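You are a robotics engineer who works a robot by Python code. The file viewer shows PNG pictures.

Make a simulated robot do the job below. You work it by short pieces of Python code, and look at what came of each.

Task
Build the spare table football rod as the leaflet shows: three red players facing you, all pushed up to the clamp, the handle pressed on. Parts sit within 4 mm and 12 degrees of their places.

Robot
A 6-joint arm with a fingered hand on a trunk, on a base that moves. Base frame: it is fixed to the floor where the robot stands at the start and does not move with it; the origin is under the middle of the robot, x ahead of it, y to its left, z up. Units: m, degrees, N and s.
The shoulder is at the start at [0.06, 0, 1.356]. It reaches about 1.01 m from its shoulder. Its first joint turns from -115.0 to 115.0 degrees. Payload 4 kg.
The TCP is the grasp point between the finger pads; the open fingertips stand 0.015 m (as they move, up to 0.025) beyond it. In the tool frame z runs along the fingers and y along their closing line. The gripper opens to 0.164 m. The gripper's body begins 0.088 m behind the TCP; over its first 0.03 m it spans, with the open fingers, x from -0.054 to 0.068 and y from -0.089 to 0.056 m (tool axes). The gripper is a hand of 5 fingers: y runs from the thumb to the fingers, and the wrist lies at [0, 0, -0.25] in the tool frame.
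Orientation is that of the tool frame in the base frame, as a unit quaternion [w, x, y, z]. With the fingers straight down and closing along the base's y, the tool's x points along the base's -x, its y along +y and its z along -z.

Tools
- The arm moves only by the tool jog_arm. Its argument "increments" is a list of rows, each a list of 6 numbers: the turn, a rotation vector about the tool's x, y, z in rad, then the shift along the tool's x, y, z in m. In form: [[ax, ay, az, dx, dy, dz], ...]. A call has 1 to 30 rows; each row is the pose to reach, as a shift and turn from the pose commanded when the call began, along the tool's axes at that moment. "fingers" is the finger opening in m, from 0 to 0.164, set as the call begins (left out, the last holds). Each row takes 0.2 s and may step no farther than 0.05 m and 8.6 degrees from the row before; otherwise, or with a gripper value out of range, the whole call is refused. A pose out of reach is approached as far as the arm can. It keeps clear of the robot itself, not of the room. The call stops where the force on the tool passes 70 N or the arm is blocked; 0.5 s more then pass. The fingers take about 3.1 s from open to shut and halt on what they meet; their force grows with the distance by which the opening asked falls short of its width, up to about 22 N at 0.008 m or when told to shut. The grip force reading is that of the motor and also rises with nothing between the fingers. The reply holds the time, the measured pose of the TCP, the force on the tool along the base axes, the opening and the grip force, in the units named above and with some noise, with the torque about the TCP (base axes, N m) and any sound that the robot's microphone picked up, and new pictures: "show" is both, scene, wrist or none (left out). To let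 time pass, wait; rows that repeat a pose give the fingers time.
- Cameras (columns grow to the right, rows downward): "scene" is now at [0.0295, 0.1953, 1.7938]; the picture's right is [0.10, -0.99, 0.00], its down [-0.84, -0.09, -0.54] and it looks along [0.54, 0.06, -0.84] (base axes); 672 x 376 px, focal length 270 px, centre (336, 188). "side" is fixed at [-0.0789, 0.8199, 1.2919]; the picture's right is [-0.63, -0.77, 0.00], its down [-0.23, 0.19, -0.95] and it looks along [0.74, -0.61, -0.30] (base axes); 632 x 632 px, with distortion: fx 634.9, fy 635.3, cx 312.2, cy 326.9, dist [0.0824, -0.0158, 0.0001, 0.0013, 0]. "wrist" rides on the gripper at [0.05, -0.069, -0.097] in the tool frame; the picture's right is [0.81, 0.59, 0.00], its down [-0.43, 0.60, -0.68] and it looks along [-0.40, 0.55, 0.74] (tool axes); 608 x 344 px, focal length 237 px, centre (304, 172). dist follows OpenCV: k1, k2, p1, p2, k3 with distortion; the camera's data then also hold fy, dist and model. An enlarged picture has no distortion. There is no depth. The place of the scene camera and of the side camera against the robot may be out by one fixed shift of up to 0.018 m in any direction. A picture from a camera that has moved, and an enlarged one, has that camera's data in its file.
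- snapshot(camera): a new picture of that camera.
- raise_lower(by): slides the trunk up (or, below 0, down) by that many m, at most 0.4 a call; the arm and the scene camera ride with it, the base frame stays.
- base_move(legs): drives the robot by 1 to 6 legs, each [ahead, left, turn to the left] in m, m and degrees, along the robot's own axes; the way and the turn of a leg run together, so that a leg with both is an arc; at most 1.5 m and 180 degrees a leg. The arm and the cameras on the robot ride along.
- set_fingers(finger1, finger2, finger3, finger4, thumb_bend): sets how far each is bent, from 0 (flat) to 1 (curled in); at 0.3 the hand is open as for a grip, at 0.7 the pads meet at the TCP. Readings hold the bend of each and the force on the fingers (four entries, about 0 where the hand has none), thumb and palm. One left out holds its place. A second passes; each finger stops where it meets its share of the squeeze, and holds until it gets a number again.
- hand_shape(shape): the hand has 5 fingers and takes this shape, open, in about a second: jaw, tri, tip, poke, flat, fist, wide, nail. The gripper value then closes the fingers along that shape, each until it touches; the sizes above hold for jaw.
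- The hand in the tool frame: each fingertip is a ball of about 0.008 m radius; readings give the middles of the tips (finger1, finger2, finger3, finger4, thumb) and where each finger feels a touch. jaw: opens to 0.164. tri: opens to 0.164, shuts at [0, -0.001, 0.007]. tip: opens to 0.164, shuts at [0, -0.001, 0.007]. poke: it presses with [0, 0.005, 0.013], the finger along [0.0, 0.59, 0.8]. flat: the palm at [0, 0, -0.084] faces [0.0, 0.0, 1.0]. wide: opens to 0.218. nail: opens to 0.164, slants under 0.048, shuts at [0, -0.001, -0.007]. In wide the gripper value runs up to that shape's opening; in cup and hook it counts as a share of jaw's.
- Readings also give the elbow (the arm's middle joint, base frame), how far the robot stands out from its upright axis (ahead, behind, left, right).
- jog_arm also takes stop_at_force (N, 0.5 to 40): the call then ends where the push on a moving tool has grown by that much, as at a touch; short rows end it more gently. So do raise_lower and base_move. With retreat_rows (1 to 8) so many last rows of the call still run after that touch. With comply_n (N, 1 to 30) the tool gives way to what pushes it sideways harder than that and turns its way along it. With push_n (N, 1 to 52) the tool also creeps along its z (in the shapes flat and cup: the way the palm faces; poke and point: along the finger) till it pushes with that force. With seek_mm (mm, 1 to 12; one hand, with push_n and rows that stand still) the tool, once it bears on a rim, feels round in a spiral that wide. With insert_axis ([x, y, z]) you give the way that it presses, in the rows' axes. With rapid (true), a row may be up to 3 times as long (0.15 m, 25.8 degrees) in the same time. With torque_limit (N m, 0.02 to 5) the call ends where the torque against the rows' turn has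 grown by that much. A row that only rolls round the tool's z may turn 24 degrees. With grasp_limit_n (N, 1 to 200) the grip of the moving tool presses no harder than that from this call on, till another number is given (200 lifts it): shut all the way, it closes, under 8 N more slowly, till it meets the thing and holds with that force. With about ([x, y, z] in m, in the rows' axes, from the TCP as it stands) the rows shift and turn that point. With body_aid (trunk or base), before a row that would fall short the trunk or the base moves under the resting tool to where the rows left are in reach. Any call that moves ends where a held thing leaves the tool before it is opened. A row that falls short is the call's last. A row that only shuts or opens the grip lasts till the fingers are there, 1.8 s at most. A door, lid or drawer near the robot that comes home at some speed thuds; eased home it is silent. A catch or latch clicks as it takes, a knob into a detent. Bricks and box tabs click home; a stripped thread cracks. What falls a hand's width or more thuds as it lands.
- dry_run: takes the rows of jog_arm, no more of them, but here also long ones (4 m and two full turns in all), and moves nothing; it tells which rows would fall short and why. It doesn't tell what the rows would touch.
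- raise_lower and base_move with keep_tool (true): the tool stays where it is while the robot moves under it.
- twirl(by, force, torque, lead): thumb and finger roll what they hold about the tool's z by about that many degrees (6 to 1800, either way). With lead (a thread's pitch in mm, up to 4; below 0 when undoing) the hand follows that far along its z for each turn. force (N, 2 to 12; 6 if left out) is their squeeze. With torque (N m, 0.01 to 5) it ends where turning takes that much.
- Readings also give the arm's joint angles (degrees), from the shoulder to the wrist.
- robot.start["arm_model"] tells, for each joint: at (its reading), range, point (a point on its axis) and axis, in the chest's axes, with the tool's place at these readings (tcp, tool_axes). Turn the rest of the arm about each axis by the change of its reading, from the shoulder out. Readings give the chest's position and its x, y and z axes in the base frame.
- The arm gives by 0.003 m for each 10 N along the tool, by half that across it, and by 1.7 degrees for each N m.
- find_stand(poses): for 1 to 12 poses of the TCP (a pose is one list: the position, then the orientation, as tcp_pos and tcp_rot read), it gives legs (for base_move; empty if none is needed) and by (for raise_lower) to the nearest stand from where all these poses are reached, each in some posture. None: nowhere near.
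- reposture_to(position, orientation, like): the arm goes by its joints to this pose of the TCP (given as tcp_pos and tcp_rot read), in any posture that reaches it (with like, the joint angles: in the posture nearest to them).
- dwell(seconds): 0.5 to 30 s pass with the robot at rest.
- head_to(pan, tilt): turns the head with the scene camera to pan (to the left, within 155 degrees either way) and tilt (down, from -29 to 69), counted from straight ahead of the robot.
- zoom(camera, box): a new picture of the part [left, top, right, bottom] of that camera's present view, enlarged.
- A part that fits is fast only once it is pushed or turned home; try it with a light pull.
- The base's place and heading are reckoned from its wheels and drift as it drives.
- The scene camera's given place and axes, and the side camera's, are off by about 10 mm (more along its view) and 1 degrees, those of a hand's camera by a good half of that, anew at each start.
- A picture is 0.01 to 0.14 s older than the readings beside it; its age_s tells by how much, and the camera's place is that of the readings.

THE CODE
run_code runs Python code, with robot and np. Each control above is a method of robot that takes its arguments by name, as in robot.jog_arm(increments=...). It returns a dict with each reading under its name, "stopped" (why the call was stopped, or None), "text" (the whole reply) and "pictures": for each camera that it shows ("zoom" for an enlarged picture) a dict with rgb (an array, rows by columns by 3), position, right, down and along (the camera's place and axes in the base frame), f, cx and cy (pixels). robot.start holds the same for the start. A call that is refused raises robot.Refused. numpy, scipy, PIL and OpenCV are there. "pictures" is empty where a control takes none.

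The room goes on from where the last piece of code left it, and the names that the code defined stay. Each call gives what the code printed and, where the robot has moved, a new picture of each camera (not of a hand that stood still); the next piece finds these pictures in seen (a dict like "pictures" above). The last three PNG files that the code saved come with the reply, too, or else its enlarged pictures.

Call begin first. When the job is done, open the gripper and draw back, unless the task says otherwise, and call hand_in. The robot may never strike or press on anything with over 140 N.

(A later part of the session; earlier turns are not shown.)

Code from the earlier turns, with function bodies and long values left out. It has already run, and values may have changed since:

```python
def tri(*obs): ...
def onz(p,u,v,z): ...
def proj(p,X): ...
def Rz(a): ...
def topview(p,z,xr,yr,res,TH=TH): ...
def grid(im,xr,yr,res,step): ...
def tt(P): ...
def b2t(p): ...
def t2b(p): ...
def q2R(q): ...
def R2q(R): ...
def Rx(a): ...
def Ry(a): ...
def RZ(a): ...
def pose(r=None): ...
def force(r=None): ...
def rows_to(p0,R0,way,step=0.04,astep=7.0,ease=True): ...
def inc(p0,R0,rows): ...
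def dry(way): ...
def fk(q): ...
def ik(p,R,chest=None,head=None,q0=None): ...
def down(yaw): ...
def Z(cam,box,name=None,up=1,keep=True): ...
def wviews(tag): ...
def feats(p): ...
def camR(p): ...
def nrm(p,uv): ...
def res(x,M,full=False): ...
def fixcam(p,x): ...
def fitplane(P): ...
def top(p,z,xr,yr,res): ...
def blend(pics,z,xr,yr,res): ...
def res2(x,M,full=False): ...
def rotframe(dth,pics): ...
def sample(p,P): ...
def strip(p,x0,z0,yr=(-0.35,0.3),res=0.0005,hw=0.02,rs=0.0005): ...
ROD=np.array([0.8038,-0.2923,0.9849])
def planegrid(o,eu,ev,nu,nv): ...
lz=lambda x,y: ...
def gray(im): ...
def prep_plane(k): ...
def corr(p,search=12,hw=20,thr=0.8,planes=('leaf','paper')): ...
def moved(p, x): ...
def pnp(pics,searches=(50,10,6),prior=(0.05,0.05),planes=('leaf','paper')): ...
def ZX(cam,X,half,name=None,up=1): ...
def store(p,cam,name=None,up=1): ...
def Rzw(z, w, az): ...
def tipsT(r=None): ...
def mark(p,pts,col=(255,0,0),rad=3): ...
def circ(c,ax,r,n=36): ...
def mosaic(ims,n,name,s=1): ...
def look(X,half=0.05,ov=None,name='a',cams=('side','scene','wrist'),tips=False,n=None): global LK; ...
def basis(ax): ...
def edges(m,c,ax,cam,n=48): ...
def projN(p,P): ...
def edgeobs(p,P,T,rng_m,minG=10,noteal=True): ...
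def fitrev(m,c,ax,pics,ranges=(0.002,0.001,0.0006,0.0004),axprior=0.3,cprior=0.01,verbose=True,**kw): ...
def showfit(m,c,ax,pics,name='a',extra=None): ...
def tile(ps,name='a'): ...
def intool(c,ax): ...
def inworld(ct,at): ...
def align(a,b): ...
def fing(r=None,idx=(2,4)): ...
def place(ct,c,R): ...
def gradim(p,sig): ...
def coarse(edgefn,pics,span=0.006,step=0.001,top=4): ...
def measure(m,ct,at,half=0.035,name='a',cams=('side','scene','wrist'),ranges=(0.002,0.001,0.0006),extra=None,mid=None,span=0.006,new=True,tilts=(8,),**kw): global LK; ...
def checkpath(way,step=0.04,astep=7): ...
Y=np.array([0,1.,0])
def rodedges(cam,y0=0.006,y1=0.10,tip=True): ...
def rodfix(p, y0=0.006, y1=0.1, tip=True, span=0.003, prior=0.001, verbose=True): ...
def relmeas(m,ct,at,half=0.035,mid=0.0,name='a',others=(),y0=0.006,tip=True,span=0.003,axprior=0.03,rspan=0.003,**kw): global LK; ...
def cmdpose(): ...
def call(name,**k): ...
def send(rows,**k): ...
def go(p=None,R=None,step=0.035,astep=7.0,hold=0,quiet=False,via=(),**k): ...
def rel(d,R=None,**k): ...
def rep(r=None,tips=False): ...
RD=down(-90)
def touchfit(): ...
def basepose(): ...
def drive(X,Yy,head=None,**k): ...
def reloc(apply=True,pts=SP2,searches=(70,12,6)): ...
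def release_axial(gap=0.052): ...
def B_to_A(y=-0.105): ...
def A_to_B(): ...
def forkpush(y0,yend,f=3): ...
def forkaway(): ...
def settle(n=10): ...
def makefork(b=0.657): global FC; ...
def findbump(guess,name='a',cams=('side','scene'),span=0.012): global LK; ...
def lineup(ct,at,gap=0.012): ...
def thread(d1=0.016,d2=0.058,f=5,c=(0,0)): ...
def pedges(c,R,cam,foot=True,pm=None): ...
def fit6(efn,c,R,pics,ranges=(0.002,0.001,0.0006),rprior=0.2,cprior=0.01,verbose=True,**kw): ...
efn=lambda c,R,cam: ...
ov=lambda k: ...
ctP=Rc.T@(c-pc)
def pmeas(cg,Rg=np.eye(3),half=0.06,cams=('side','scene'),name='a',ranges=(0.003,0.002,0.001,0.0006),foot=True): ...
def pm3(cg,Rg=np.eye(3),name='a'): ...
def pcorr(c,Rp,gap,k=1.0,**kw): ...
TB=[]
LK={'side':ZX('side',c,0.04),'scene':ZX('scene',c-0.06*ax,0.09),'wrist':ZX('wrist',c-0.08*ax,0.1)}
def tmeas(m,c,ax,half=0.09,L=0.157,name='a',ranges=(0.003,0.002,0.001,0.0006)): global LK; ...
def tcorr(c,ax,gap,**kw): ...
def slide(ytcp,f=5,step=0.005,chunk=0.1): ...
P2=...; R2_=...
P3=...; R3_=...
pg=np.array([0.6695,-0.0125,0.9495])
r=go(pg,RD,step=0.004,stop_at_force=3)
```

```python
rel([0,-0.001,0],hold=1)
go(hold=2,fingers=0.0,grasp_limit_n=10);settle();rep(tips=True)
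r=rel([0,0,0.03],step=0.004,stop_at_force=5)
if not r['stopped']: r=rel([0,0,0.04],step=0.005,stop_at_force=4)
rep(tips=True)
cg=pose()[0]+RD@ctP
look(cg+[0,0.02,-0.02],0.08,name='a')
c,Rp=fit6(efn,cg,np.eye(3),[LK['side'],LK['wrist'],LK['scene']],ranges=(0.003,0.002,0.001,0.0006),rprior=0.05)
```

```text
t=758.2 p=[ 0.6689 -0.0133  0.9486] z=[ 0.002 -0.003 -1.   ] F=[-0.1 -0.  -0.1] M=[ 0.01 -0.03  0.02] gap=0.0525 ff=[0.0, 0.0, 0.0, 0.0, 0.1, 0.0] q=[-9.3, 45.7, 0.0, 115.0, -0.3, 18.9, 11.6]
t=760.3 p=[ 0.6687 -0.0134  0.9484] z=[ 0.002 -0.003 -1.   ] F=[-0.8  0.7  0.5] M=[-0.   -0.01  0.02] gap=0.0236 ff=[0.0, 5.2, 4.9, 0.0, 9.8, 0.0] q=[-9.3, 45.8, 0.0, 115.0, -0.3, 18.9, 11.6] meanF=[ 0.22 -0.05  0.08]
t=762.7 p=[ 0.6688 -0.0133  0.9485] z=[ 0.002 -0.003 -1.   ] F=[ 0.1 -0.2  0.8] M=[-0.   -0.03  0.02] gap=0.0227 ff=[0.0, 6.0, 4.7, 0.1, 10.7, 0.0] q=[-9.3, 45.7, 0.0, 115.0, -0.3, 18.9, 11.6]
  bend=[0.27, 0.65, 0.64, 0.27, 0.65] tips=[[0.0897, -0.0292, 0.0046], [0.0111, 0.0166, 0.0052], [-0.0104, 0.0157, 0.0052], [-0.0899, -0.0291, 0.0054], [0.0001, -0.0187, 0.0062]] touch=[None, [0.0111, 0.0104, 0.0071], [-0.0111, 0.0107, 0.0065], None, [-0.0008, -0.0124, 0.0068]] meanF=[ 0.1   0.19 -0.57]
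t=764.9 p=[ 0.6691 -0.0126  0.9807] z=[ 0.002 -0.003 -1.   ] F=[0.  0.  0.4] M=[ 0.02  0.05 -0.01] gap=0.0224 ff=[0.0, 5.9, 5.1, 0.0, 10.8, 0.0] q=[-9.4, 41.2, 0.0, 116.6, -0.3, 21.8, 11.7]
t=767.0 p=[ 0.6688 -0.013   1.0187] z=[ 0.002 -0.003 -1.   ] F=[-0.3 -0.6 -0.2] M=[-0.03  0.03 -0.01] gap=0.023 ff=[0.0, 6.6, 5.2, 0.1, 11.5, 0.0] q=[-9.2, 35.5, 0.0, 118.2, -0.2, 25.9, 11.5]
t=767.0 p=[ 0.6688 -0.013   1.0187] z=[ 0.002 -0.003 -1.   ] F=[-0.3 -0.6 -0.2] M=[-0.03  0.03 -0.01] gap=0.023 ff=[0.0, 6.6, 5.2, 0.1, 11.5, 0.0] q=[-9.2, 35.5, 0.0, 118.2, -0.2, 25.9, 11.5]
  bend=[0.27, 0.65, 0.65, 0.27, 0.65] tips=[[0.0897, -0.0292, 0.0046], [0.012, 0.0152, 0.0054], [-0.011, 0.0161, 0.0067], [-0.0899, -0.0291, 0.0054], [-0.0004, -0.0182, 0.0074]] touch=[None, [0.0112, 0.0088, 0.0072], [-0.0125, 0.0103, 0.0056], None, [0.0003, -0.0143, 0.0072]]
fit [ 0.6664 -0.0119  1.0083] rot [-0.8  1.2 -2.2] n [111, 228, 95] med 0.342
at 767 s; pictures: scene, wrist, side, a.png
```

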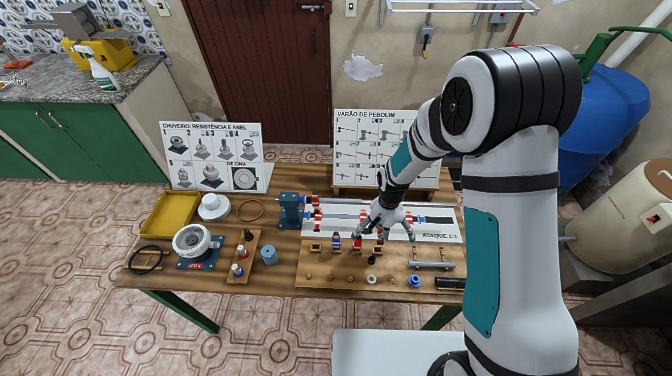

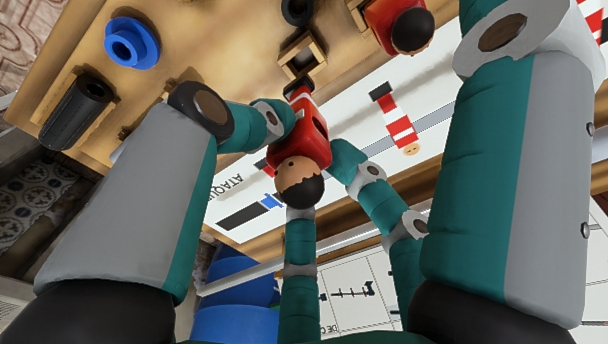

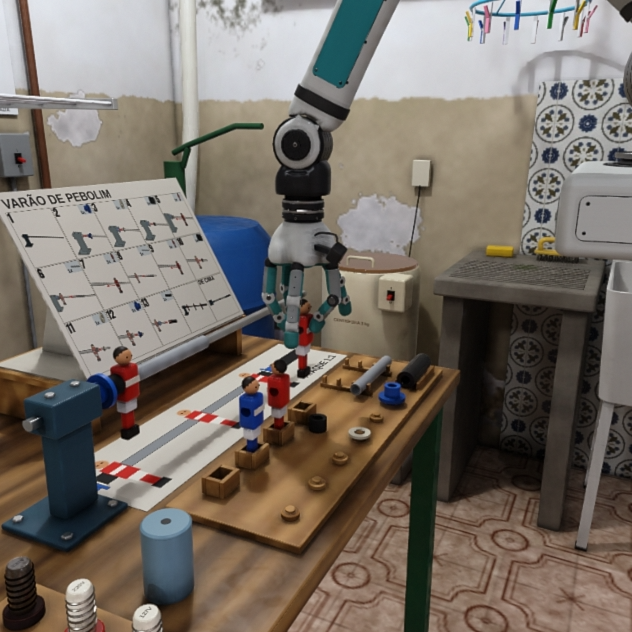

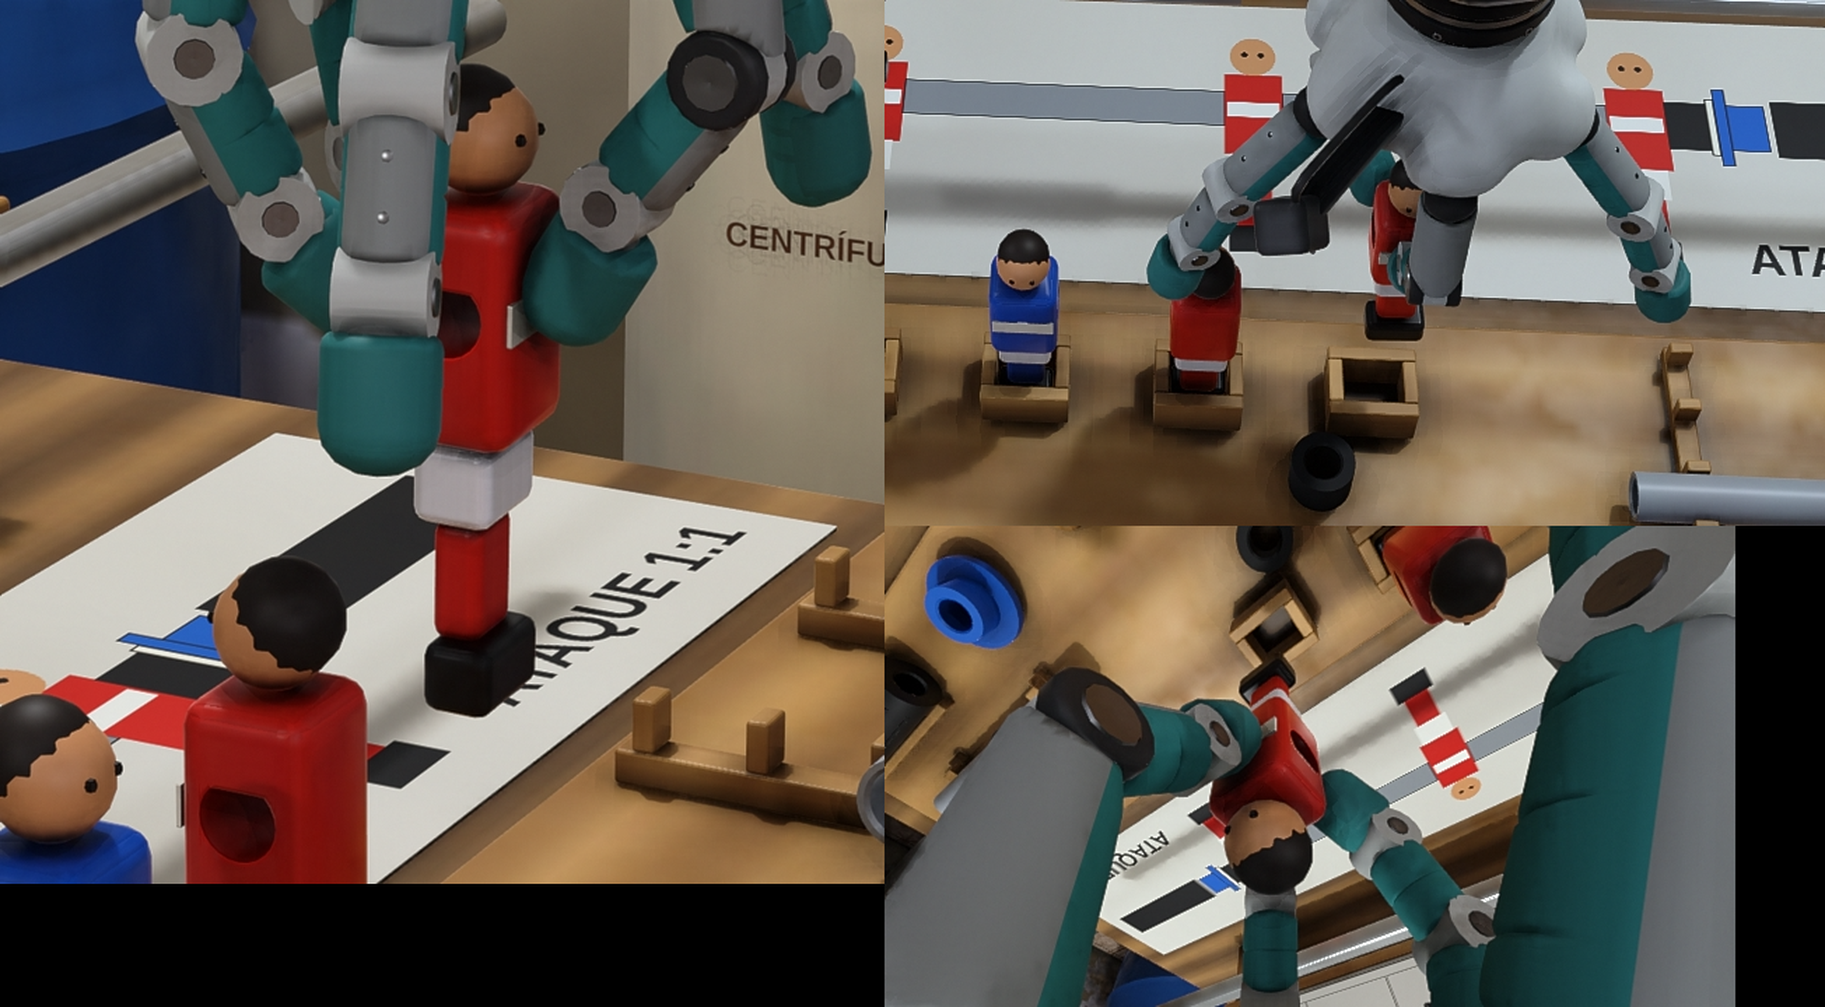

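```python
ct3=intool(c,Y)[0];print(ct3)
go([0.67,-0.03,1.06],RD,step=0.02)
tg=place(ct3,ROD-Y*0.034,RD)
go([0.72,tg[1]-0.01,1.04],RD,step=0.03)
go(tg+[-0.02,-0.005,0],RD,step=0.02)
go(tg,RD,step=0.005,stop_at_force=3);call('dwell',seconds=0.8)
c,Rp=pm3(pose()[0]+RD@ct3)
cn=pcorr(c,Rp,0.007,0.7);call('dwell',seconds=0.6)
c,Rp=pm3(cn)
```

```text
[ 0.0012 -0.0024  0.0104]
t=768.1 p=[ 0.6718 -0.0299  1.06  ] z=[-0.008 -0.003 -1.   ] F=[-0.8 -0.2 -0.4] M=[-0.02  0.01  0.02] gap=0.0209 ff=[0.0, 6.6, 5.1, 0.0, 11.3, 0.0] q=[-7.0, 29.9, 0.0, 119.2, -0.1, 31.0, 8.6]
t=770.8 p=[ 0.7209 -0.3395  1.0389] z=[-0.001  0.002 -1.   ] F=[-0.4  0.1  0.8] M=[-0.01  0.    0.02] gap=0.0229 ff=[0.1, 6.5, 5.7, 0.0, 12.0, 0.0] q=[27.6, 42.8, 0.0, 99.0, 0.4, 38.0, -26.5]
t=772.1 p=[ 0.7865 -0.3331  0.9946] z=[-0.004  0.002 -1.   ] F=[ 0.2 -0.2  0.3] M=[ 0.   -0.02 -0.02] gap=0.0227 ff=[0.0, 6.3, 6.2, 0.0, 12.1, 0.1] q=[24.4, 54.5, 0.0, 84.1, 0.3, 41.1, -23.1]
t=773.6 p=[ 0.8064 -0.3275  0.9956] z=[-0.002 -0.001 -1.   ] F=[ 1.4 -0.3 -1.4] M=[-0.01  0.02  0.01] gap=0.0223 ff=[0.0, 5.9, 5.8, 0.0, 11.2, 0.0] q=[23.2, 56.5, 0.0, 79.9, 0.3, 43.3, -21.9]
rod seen off by mm [-0.22 -0.   -1.84] n 74 med 0.014
fit [ 0.8051 -0.3269  0.983 ] rot [ 0.7 -0.2  0.2] n [202, 234, 223] med 0.319
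front hole - rod tip mm [  1.3 -20.6  -1.7]
t=775.9 p=[ 0.8049 -0.313   0.9962] z=[-0.001 -0.003 -1.   ] F=[ 0.1 -0.5 -0.1] M=[0.01 0.03 0.  ] gap=0.0227 ff=[0.0, 5.8, 6.0, 0.0, 11.3, 0.0] q=[21.9, 55.6, 0.0, 81.5, -0.3, 42.5, -19.8]
rod seen off by mm [ 0.19 -0.   -0.63] n 88 med 0.032
fit [ 0.8038 -0.3133  0.9851] rot [-0.7  1.2  0.2] n [197, 238, 210] med 0.32
front hole - rod tip mm [-0. -7.  0.]
at 776 s; pictures: scene, wrist, side, a.png
```

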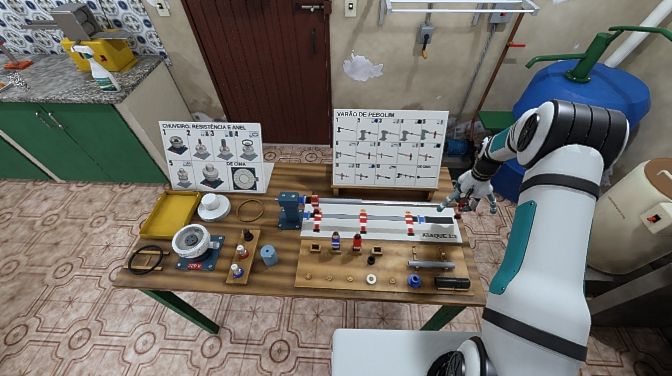

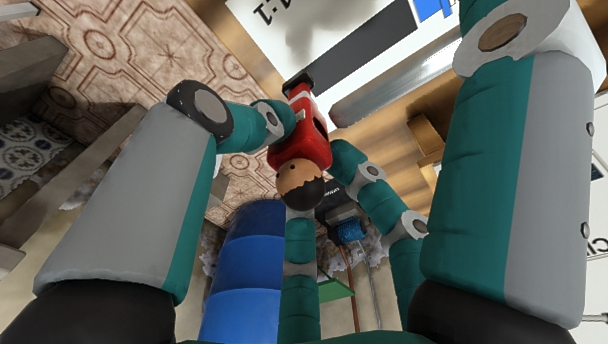

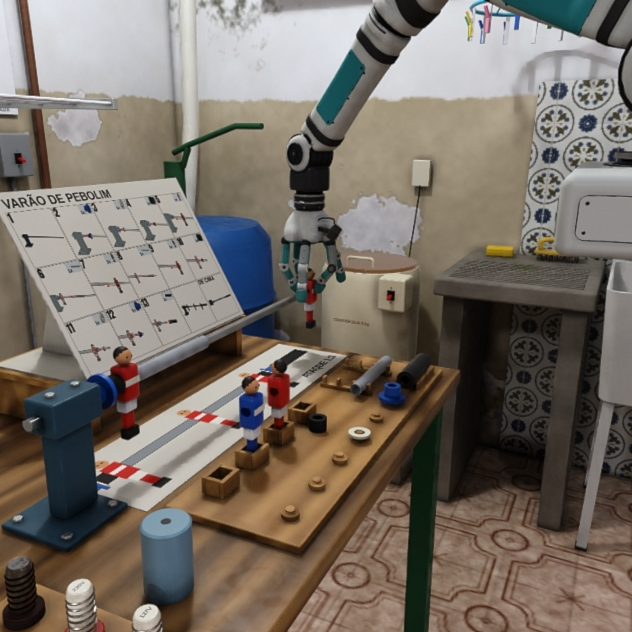

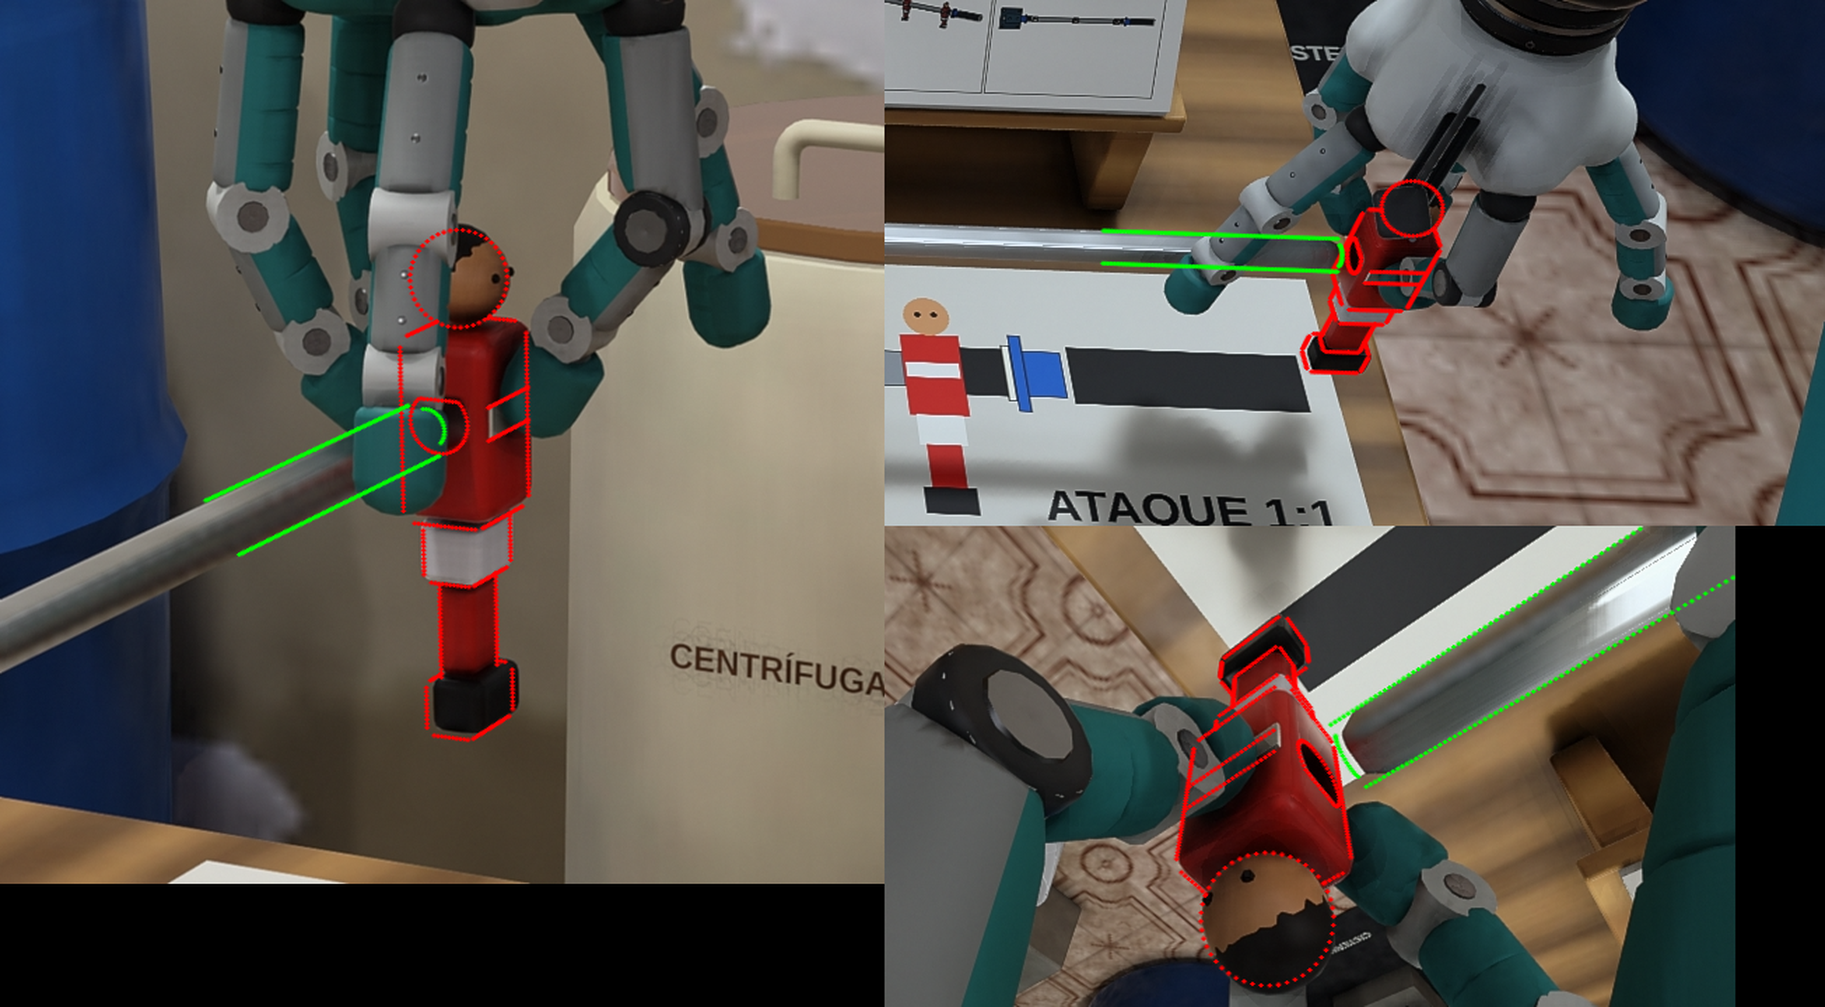

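```python
r=rel([0,0.019,0],step=0.0015,stop_at_force=4)
if not r['stopped']: r=rel([0,0.03,0],step=0.003,stop_at_force=4)
if not r['stopped']: r=slide(0.022)
if r is None: r=rel([0,0.02,0],step=0.0015,stop_at_force=4)
rep(tips=True)
look([0.8038,0.05,0.985],0.07)
```

```text
t=779.4 p=[ 0.8061 -0.2944  0.9964] z=[-0.001 -0.003 -1.   ] F=[ 0.   0.  -0.4] M=[0.01 0.04 0.02] gap=0.0221 ff=[0.0, 5.4, 5.8, 0.0, 10.9, 0.1] q=[20.3, 54.8, 0.0, 83.2, -0.3, 41.6, -18.2]
t=781.8 p=[ 0.8059 -0.2651  0.9946] z=[-0.001 -0.003 -1.   ] F=[-0.1 -1.1 -0.8] M=[0. 0. 0.] gap=0.0214 ff=[0.1, 5.6, 5.3, 0.0, 11.0, 0.0] q=[17.6, 53.7, 0.0, 85.4, -0.3, 40.5, -15.5]
t=786.4 p=[ 0.805  -0.1645  0.9984] z=[-0.001 -0.003 -1.   ] F=[-1.  -0.9 -4.5] M=[ 0.04 -0.02  0.05] gap=0.0216 ff=[0.1, 6.1, 5.0, 0.1, 10.4, 0.0] q=[8.0, 51.3, 0.0, 90.3, -0.4, 38.1, -5.9] meanF=[-0.08 -1.29 -5.03]
t=791.0 p=[ 0.8037 -0.065   0.9964] z=[ 0.002 -0.006 -1.   ] F=[-0.6 -1.  -4. ] M=[-0.01 -0.   -0.02] gap=0.0218 ff=[0.0, 6.8, 4.3, 0.0, 10.7, 0.1] q=[-1.8, 51.0, 0.0, 90.8, -0.5, 37.8, 4.1] meanF=[-0.13 -1.32 -4.42]
t=795.2 p=[0.8051 0.0231 0.9951] z=[-0.    -0.007 -1.   ] F=[-0.8 -1.6 -3.9] M=[ 0.04  0.01 -0.02] gap=0.0211 ff=[0.0, 6.5, 4.3, 0.0, 10.8, 0.0] q=[-10.3, 52.4, 0.0, 88.1, -0.5, 39.3, 12.5] meanF=[-0.39 -1.58 -3.68]
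t=798.3 p=[0.8052 0.0364 0.9963] z=[-0.    -0.007 -1.   ] F=[-1.3 -3.4 -3.4] M=[-0.03 -0.02 -0.02] gap=0.0217 ff=[0.1, 6.5, 4.0, 0.0, 11.6, 0.0] q=[-11.6, 52.8, 0.0, 87.2, -0.6, 39.8, 13.9]
  STOPPED: stopped in row 13: the force on the tool changed by as much as was asked; the commanded pose now lies on the row's line, as far along as the tool got
  stopped in row 13: the force on the tool changed by as much as was asked; the commanded pose now lies on the row's line, as far along as the tool got
t=798.3 p=[0.8052 0.0364 0.9963] z=[-0.    -0.007 -1.   ] F=[-1.3 -3.4 -3.4] M=[-0.03 -0.02 -0.02] gap=0.0217 ff=[0.1, 6.5, 4.0, 0.0, 11.6, 0.0] q=[-11.6, 52.8, 0.0, 87.2, -0.6, 39.8, 13.9]
  STOPPED: stopped in row 13: the force on the tool changed by as much as was asked; the commanded pose now lies on the row's line, as far along as the tool got
  bend=[0.27, 0.65, 0.64, 0.27, 0.65] tips=[[0.0897, -0.0292, 0.0046], [0.0109, 0.0152, 0.0061], [-0.012, 0.0153, 0.0066], [-0.0899, -0.0291, 0.0054], [0.0003, -0.0166, 0.0057]] touch=[None, [0.0105, 0.0095, 0.0061], [-0.0124, 0.011, 0.0039], None, [0.0002, -0.0131, 0.005]]
  stopped in row 13: the force on the tool changed by as much as was asked; the commanded pose now lies on the row's line, as far along as the tool got
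at 798 s; pictures: scene, wrist, side, a.png
```

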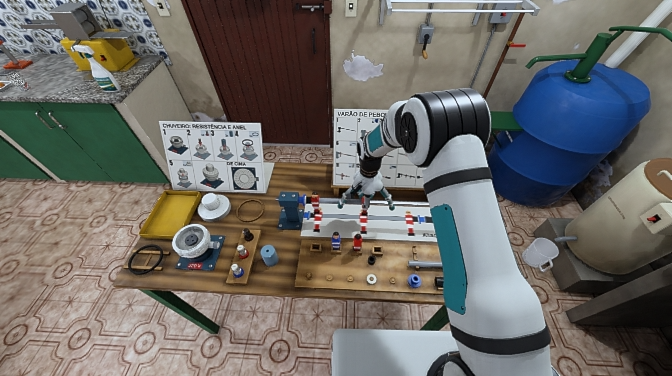

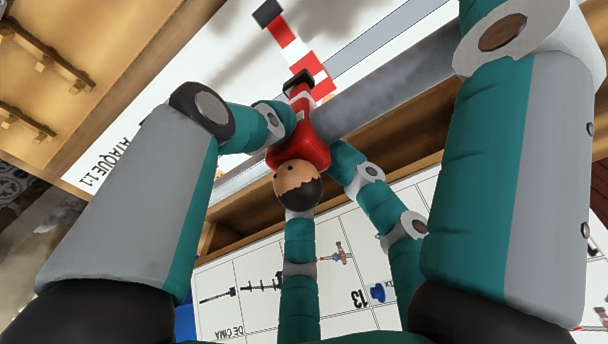

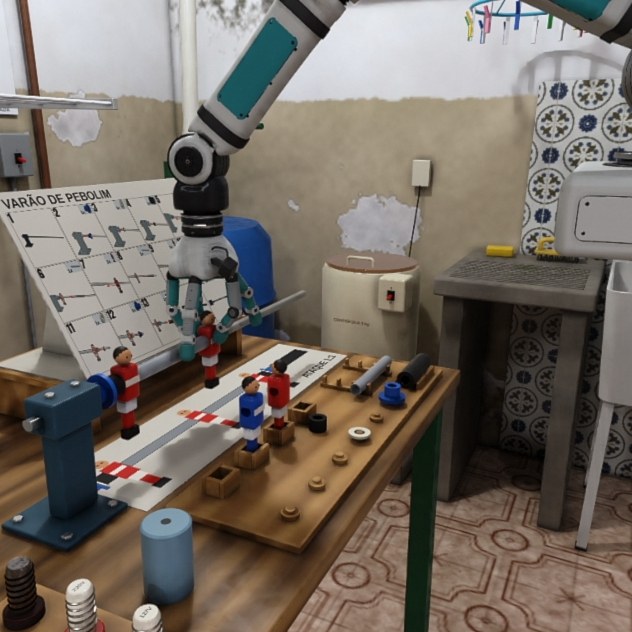

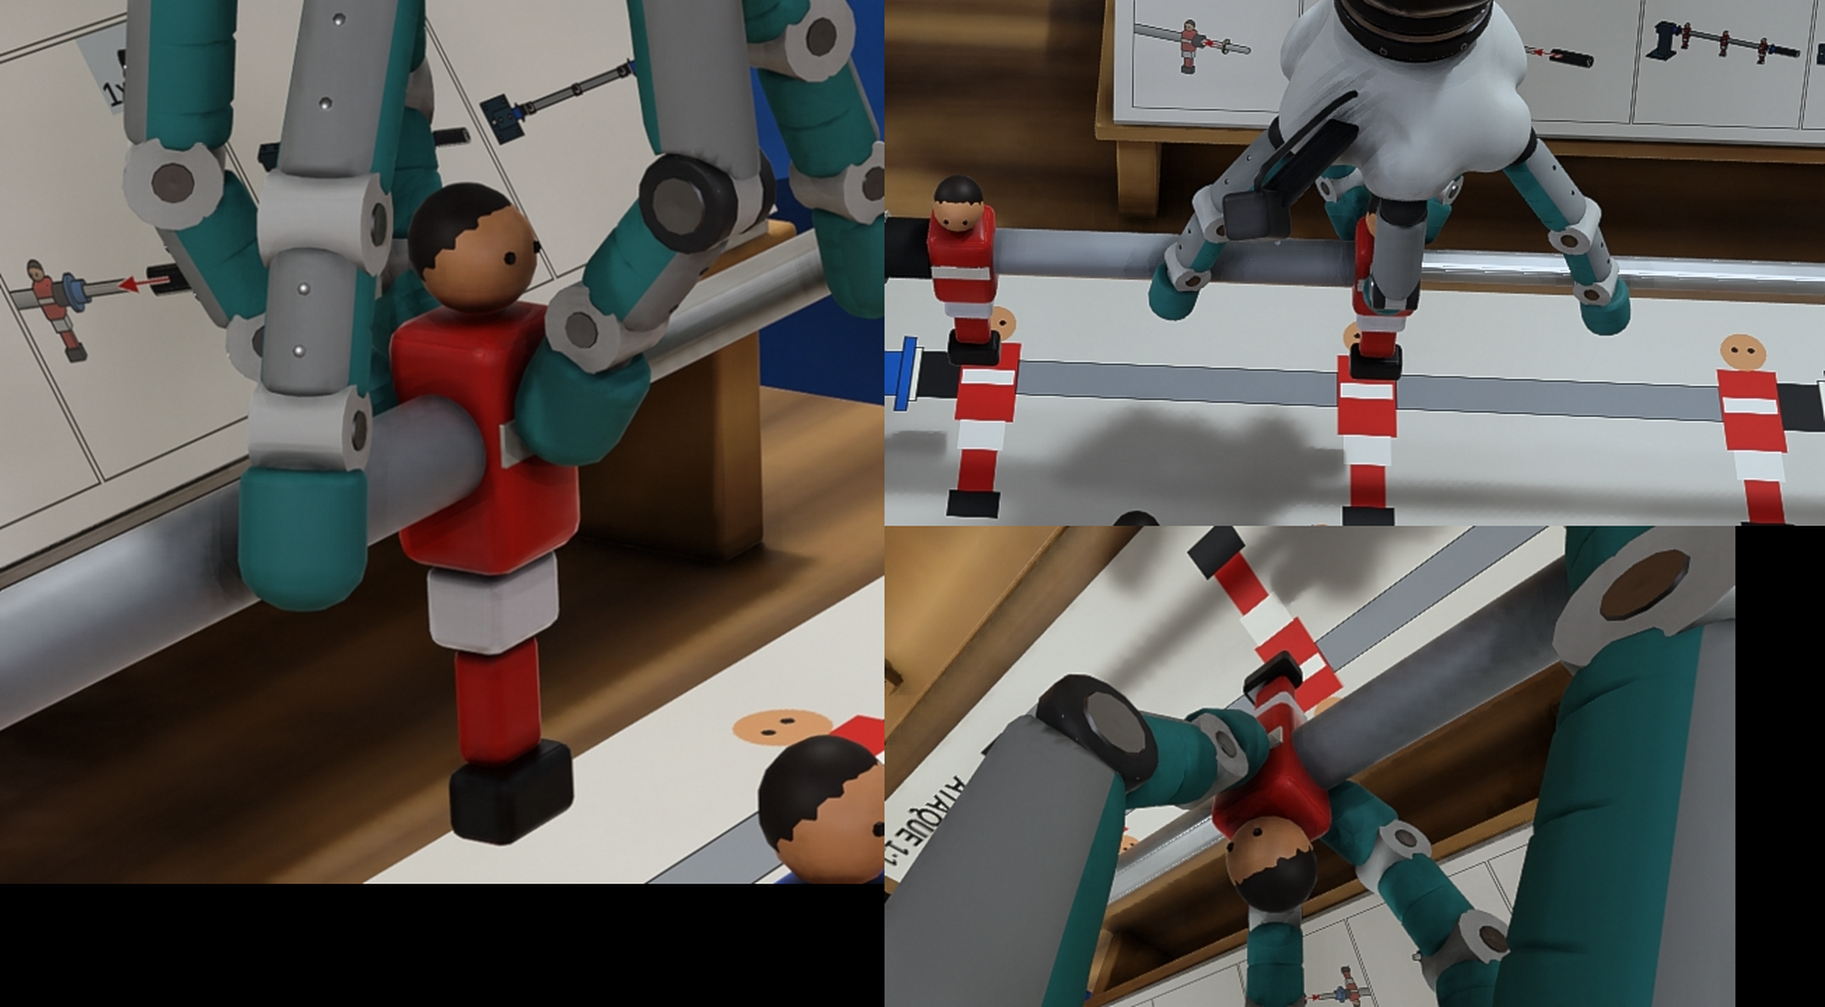

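```python
rel([0,0,-0.001],hold=1)
go(hold=2,fingers=0.05);settle()
r=rel([0,0,0.06],step=0.005,stop_at_force=3)
if not r['stopped']:
    rel([0,-0.02,0.03],step=0.02)
    go([0.66,-0.2,1.06],RD)
    look([0.8038,0.0355,0.975],0.07,name='b',cams=('side','scene'))
    fit6(efn,np.array([0.8038,0.0355,0.9845]),np.eye(3),[LK['side'],LK['scene']],ranges=(0.003,0.002,0.001,0.0006),rprior=0.05)
    look([0.62,-0.2,0.88],0.1,name='b',cams=('side','scene'))
    cT,aT=fitrev('tube',*TB[1],[LK['side'],LK['scene']])
    pg=np.array([cT[0]+0.002,cT[1]-0.0785,0.883])
    go(pg+[0,0,0.08],RD,fingers=0.038);settle()
    go(pg+[0,0,0.04],RD,step=0.015)
    r=go(pg,RD,step=0.004,stop_at_force=3)
    rep(tips=True)
    look([0.61,-0.2,0.885],0.1,tips=True)
```

```text
t=798.8 p=[0.8052 0.0364 0.9963] z=[-0.    -0.007 -1.   ] F=[-1.5 -4.4 -3.6] M=[-0.04 -0.   -0.01] gap=0.0217 ff=[0.0, 6.6, 4.0, 0.0, 11.6, 0.1] q=[-11.6, 52.8, 0.0, 87.2, -0.6, 39.8, 13.9]
t=801.0 p=[0.8057 0.0361 0.9965] z=[ 0.002 -0.006 -1.   ] F=[ 0.4 -0.8 -0.4] M=[ 0.02  0.   -0.01] gap=0.0502 ff=[0.0, 0.0, 0.0, 0.1, 0.1, 0.1] q=[-11.5, 52.8, 0.0, 87.2, -0.5, 39.8, 13.7] meanF=[-0.24 -0.65 -0.79]
t=805.3 p=[0.8071 0.0364 1.0564] z=[ 0.002 -0.006 -1.   ] F=[ 0.2 -0.6 -0.4] M=[ 0.    0.01 -0.01] gap=0.0502 ff=[0.0, 0.0, 0.1, 0.0, 0.0, 0.1] q=[-11.5, 46.3, 0.0, 88.9, -0.5, 44.6, 13.7]
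t=806.2 p=[0.8058 0.0164 1.0846] z=[-0.001 -0.006 -1.   ] F=[0.5 0.6 0.3] M=[-0.01  0.02  0.02] gap=0.0502 ff=[0.0, 0.1, 0.0, 0.0, 0.0, 0.0] q=[-9.7, 42.6, 0.0, 90.4, -0.4, 46.7, 11.8]
t=808.4 p=[ 0.6609 -0.2001  1.0601] z=[ 0.  0. -1.] F=[-0.2  0.3  1. ] M=[ 0.01 -0.03  0.02] gap=0.0502 ff=[0.0, 0.0, 0.1, 0.0, 0.0, 0.0] q=[14.8, 29.3, 0.0, 120.4, 0.0, 30.0, -13.1]
fit [0.8039 0.0363 0.9837] rot [ 0.4  0.4 -2.4] n [265, 282] med 0.258
fit [ 0.6228 -0.1186  0.8774] [-0.0007  1.     -0.0003] n [267, 269] med 0.101
t=809.5 p=[ 0.6225 -0.1971  0.9646] z=[-0.001 -0.003 -1.   ] F=[ 0.3 -0.3  0.5] M=[ 0.01 -0.02  0.01] gap=0.0403 ff=[0.0, 0.0, 0.1, 0.0, 0.1, 0.0] q=[15.3, 40.8, 0.0, 123.4, -0.2, 15.5, -13.4]
t=811.7 p=[ 0.6239 -0.1979  0.9225] z=[-0.001 -0.003 -1.   ] F=[-0.2 -0.1  0.1] M=[-0.02 -0.01  0.  ] gap=0.0371 ff=[0.0, 0.1, 0.0, 0.0, 0.0, 0.1] q=[15.3, 47.5, 0.0, 120.3, -0.3, 11.9, -13.2]
t=814.2 p=[ 0.6248 -0.1976  0.8833] z=[-0.001 -0.003 -1.   ] F=[ 0.3  0.2 -0.2] M=[-0.01 -0.02  0.01] gap=0.0371 ff=[0.0, 0.1, 0.0, 0.0, 0.1, 0.1] q=[15.4, 54.0, 0.0, 117.0, -0.4, 8.7, -13.2]
t=814.2 p=[ 0.6248 -0.1976  0.8833] z=[-0.001 -0.003 -1.   ] F=[ 0.3  0.2 -0.2] M=[-0.01 -0.02  0.01] gap=0.0371 ff=[0.0, 0.1, 0.0, 0.0, 0.1, 0.1] q=[15.4, 54.0, 0.0, 117.0, -0.4, 8.7, -13.2]
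  bend=[0.0, 0.61, 0.61, 0.0, 0.61] tips=[[0.1102, -0.0354, -0.0094], [0.0162, 0.0226, 0.0062], [-0.016, 0.0223, 0.0069], [-0.1136, -0.0366, -0.011], [0.0, -0.0269, 0.0066]] touch=None
at 814 s; pictures: scene, wrist, side, b.png, a.png
```

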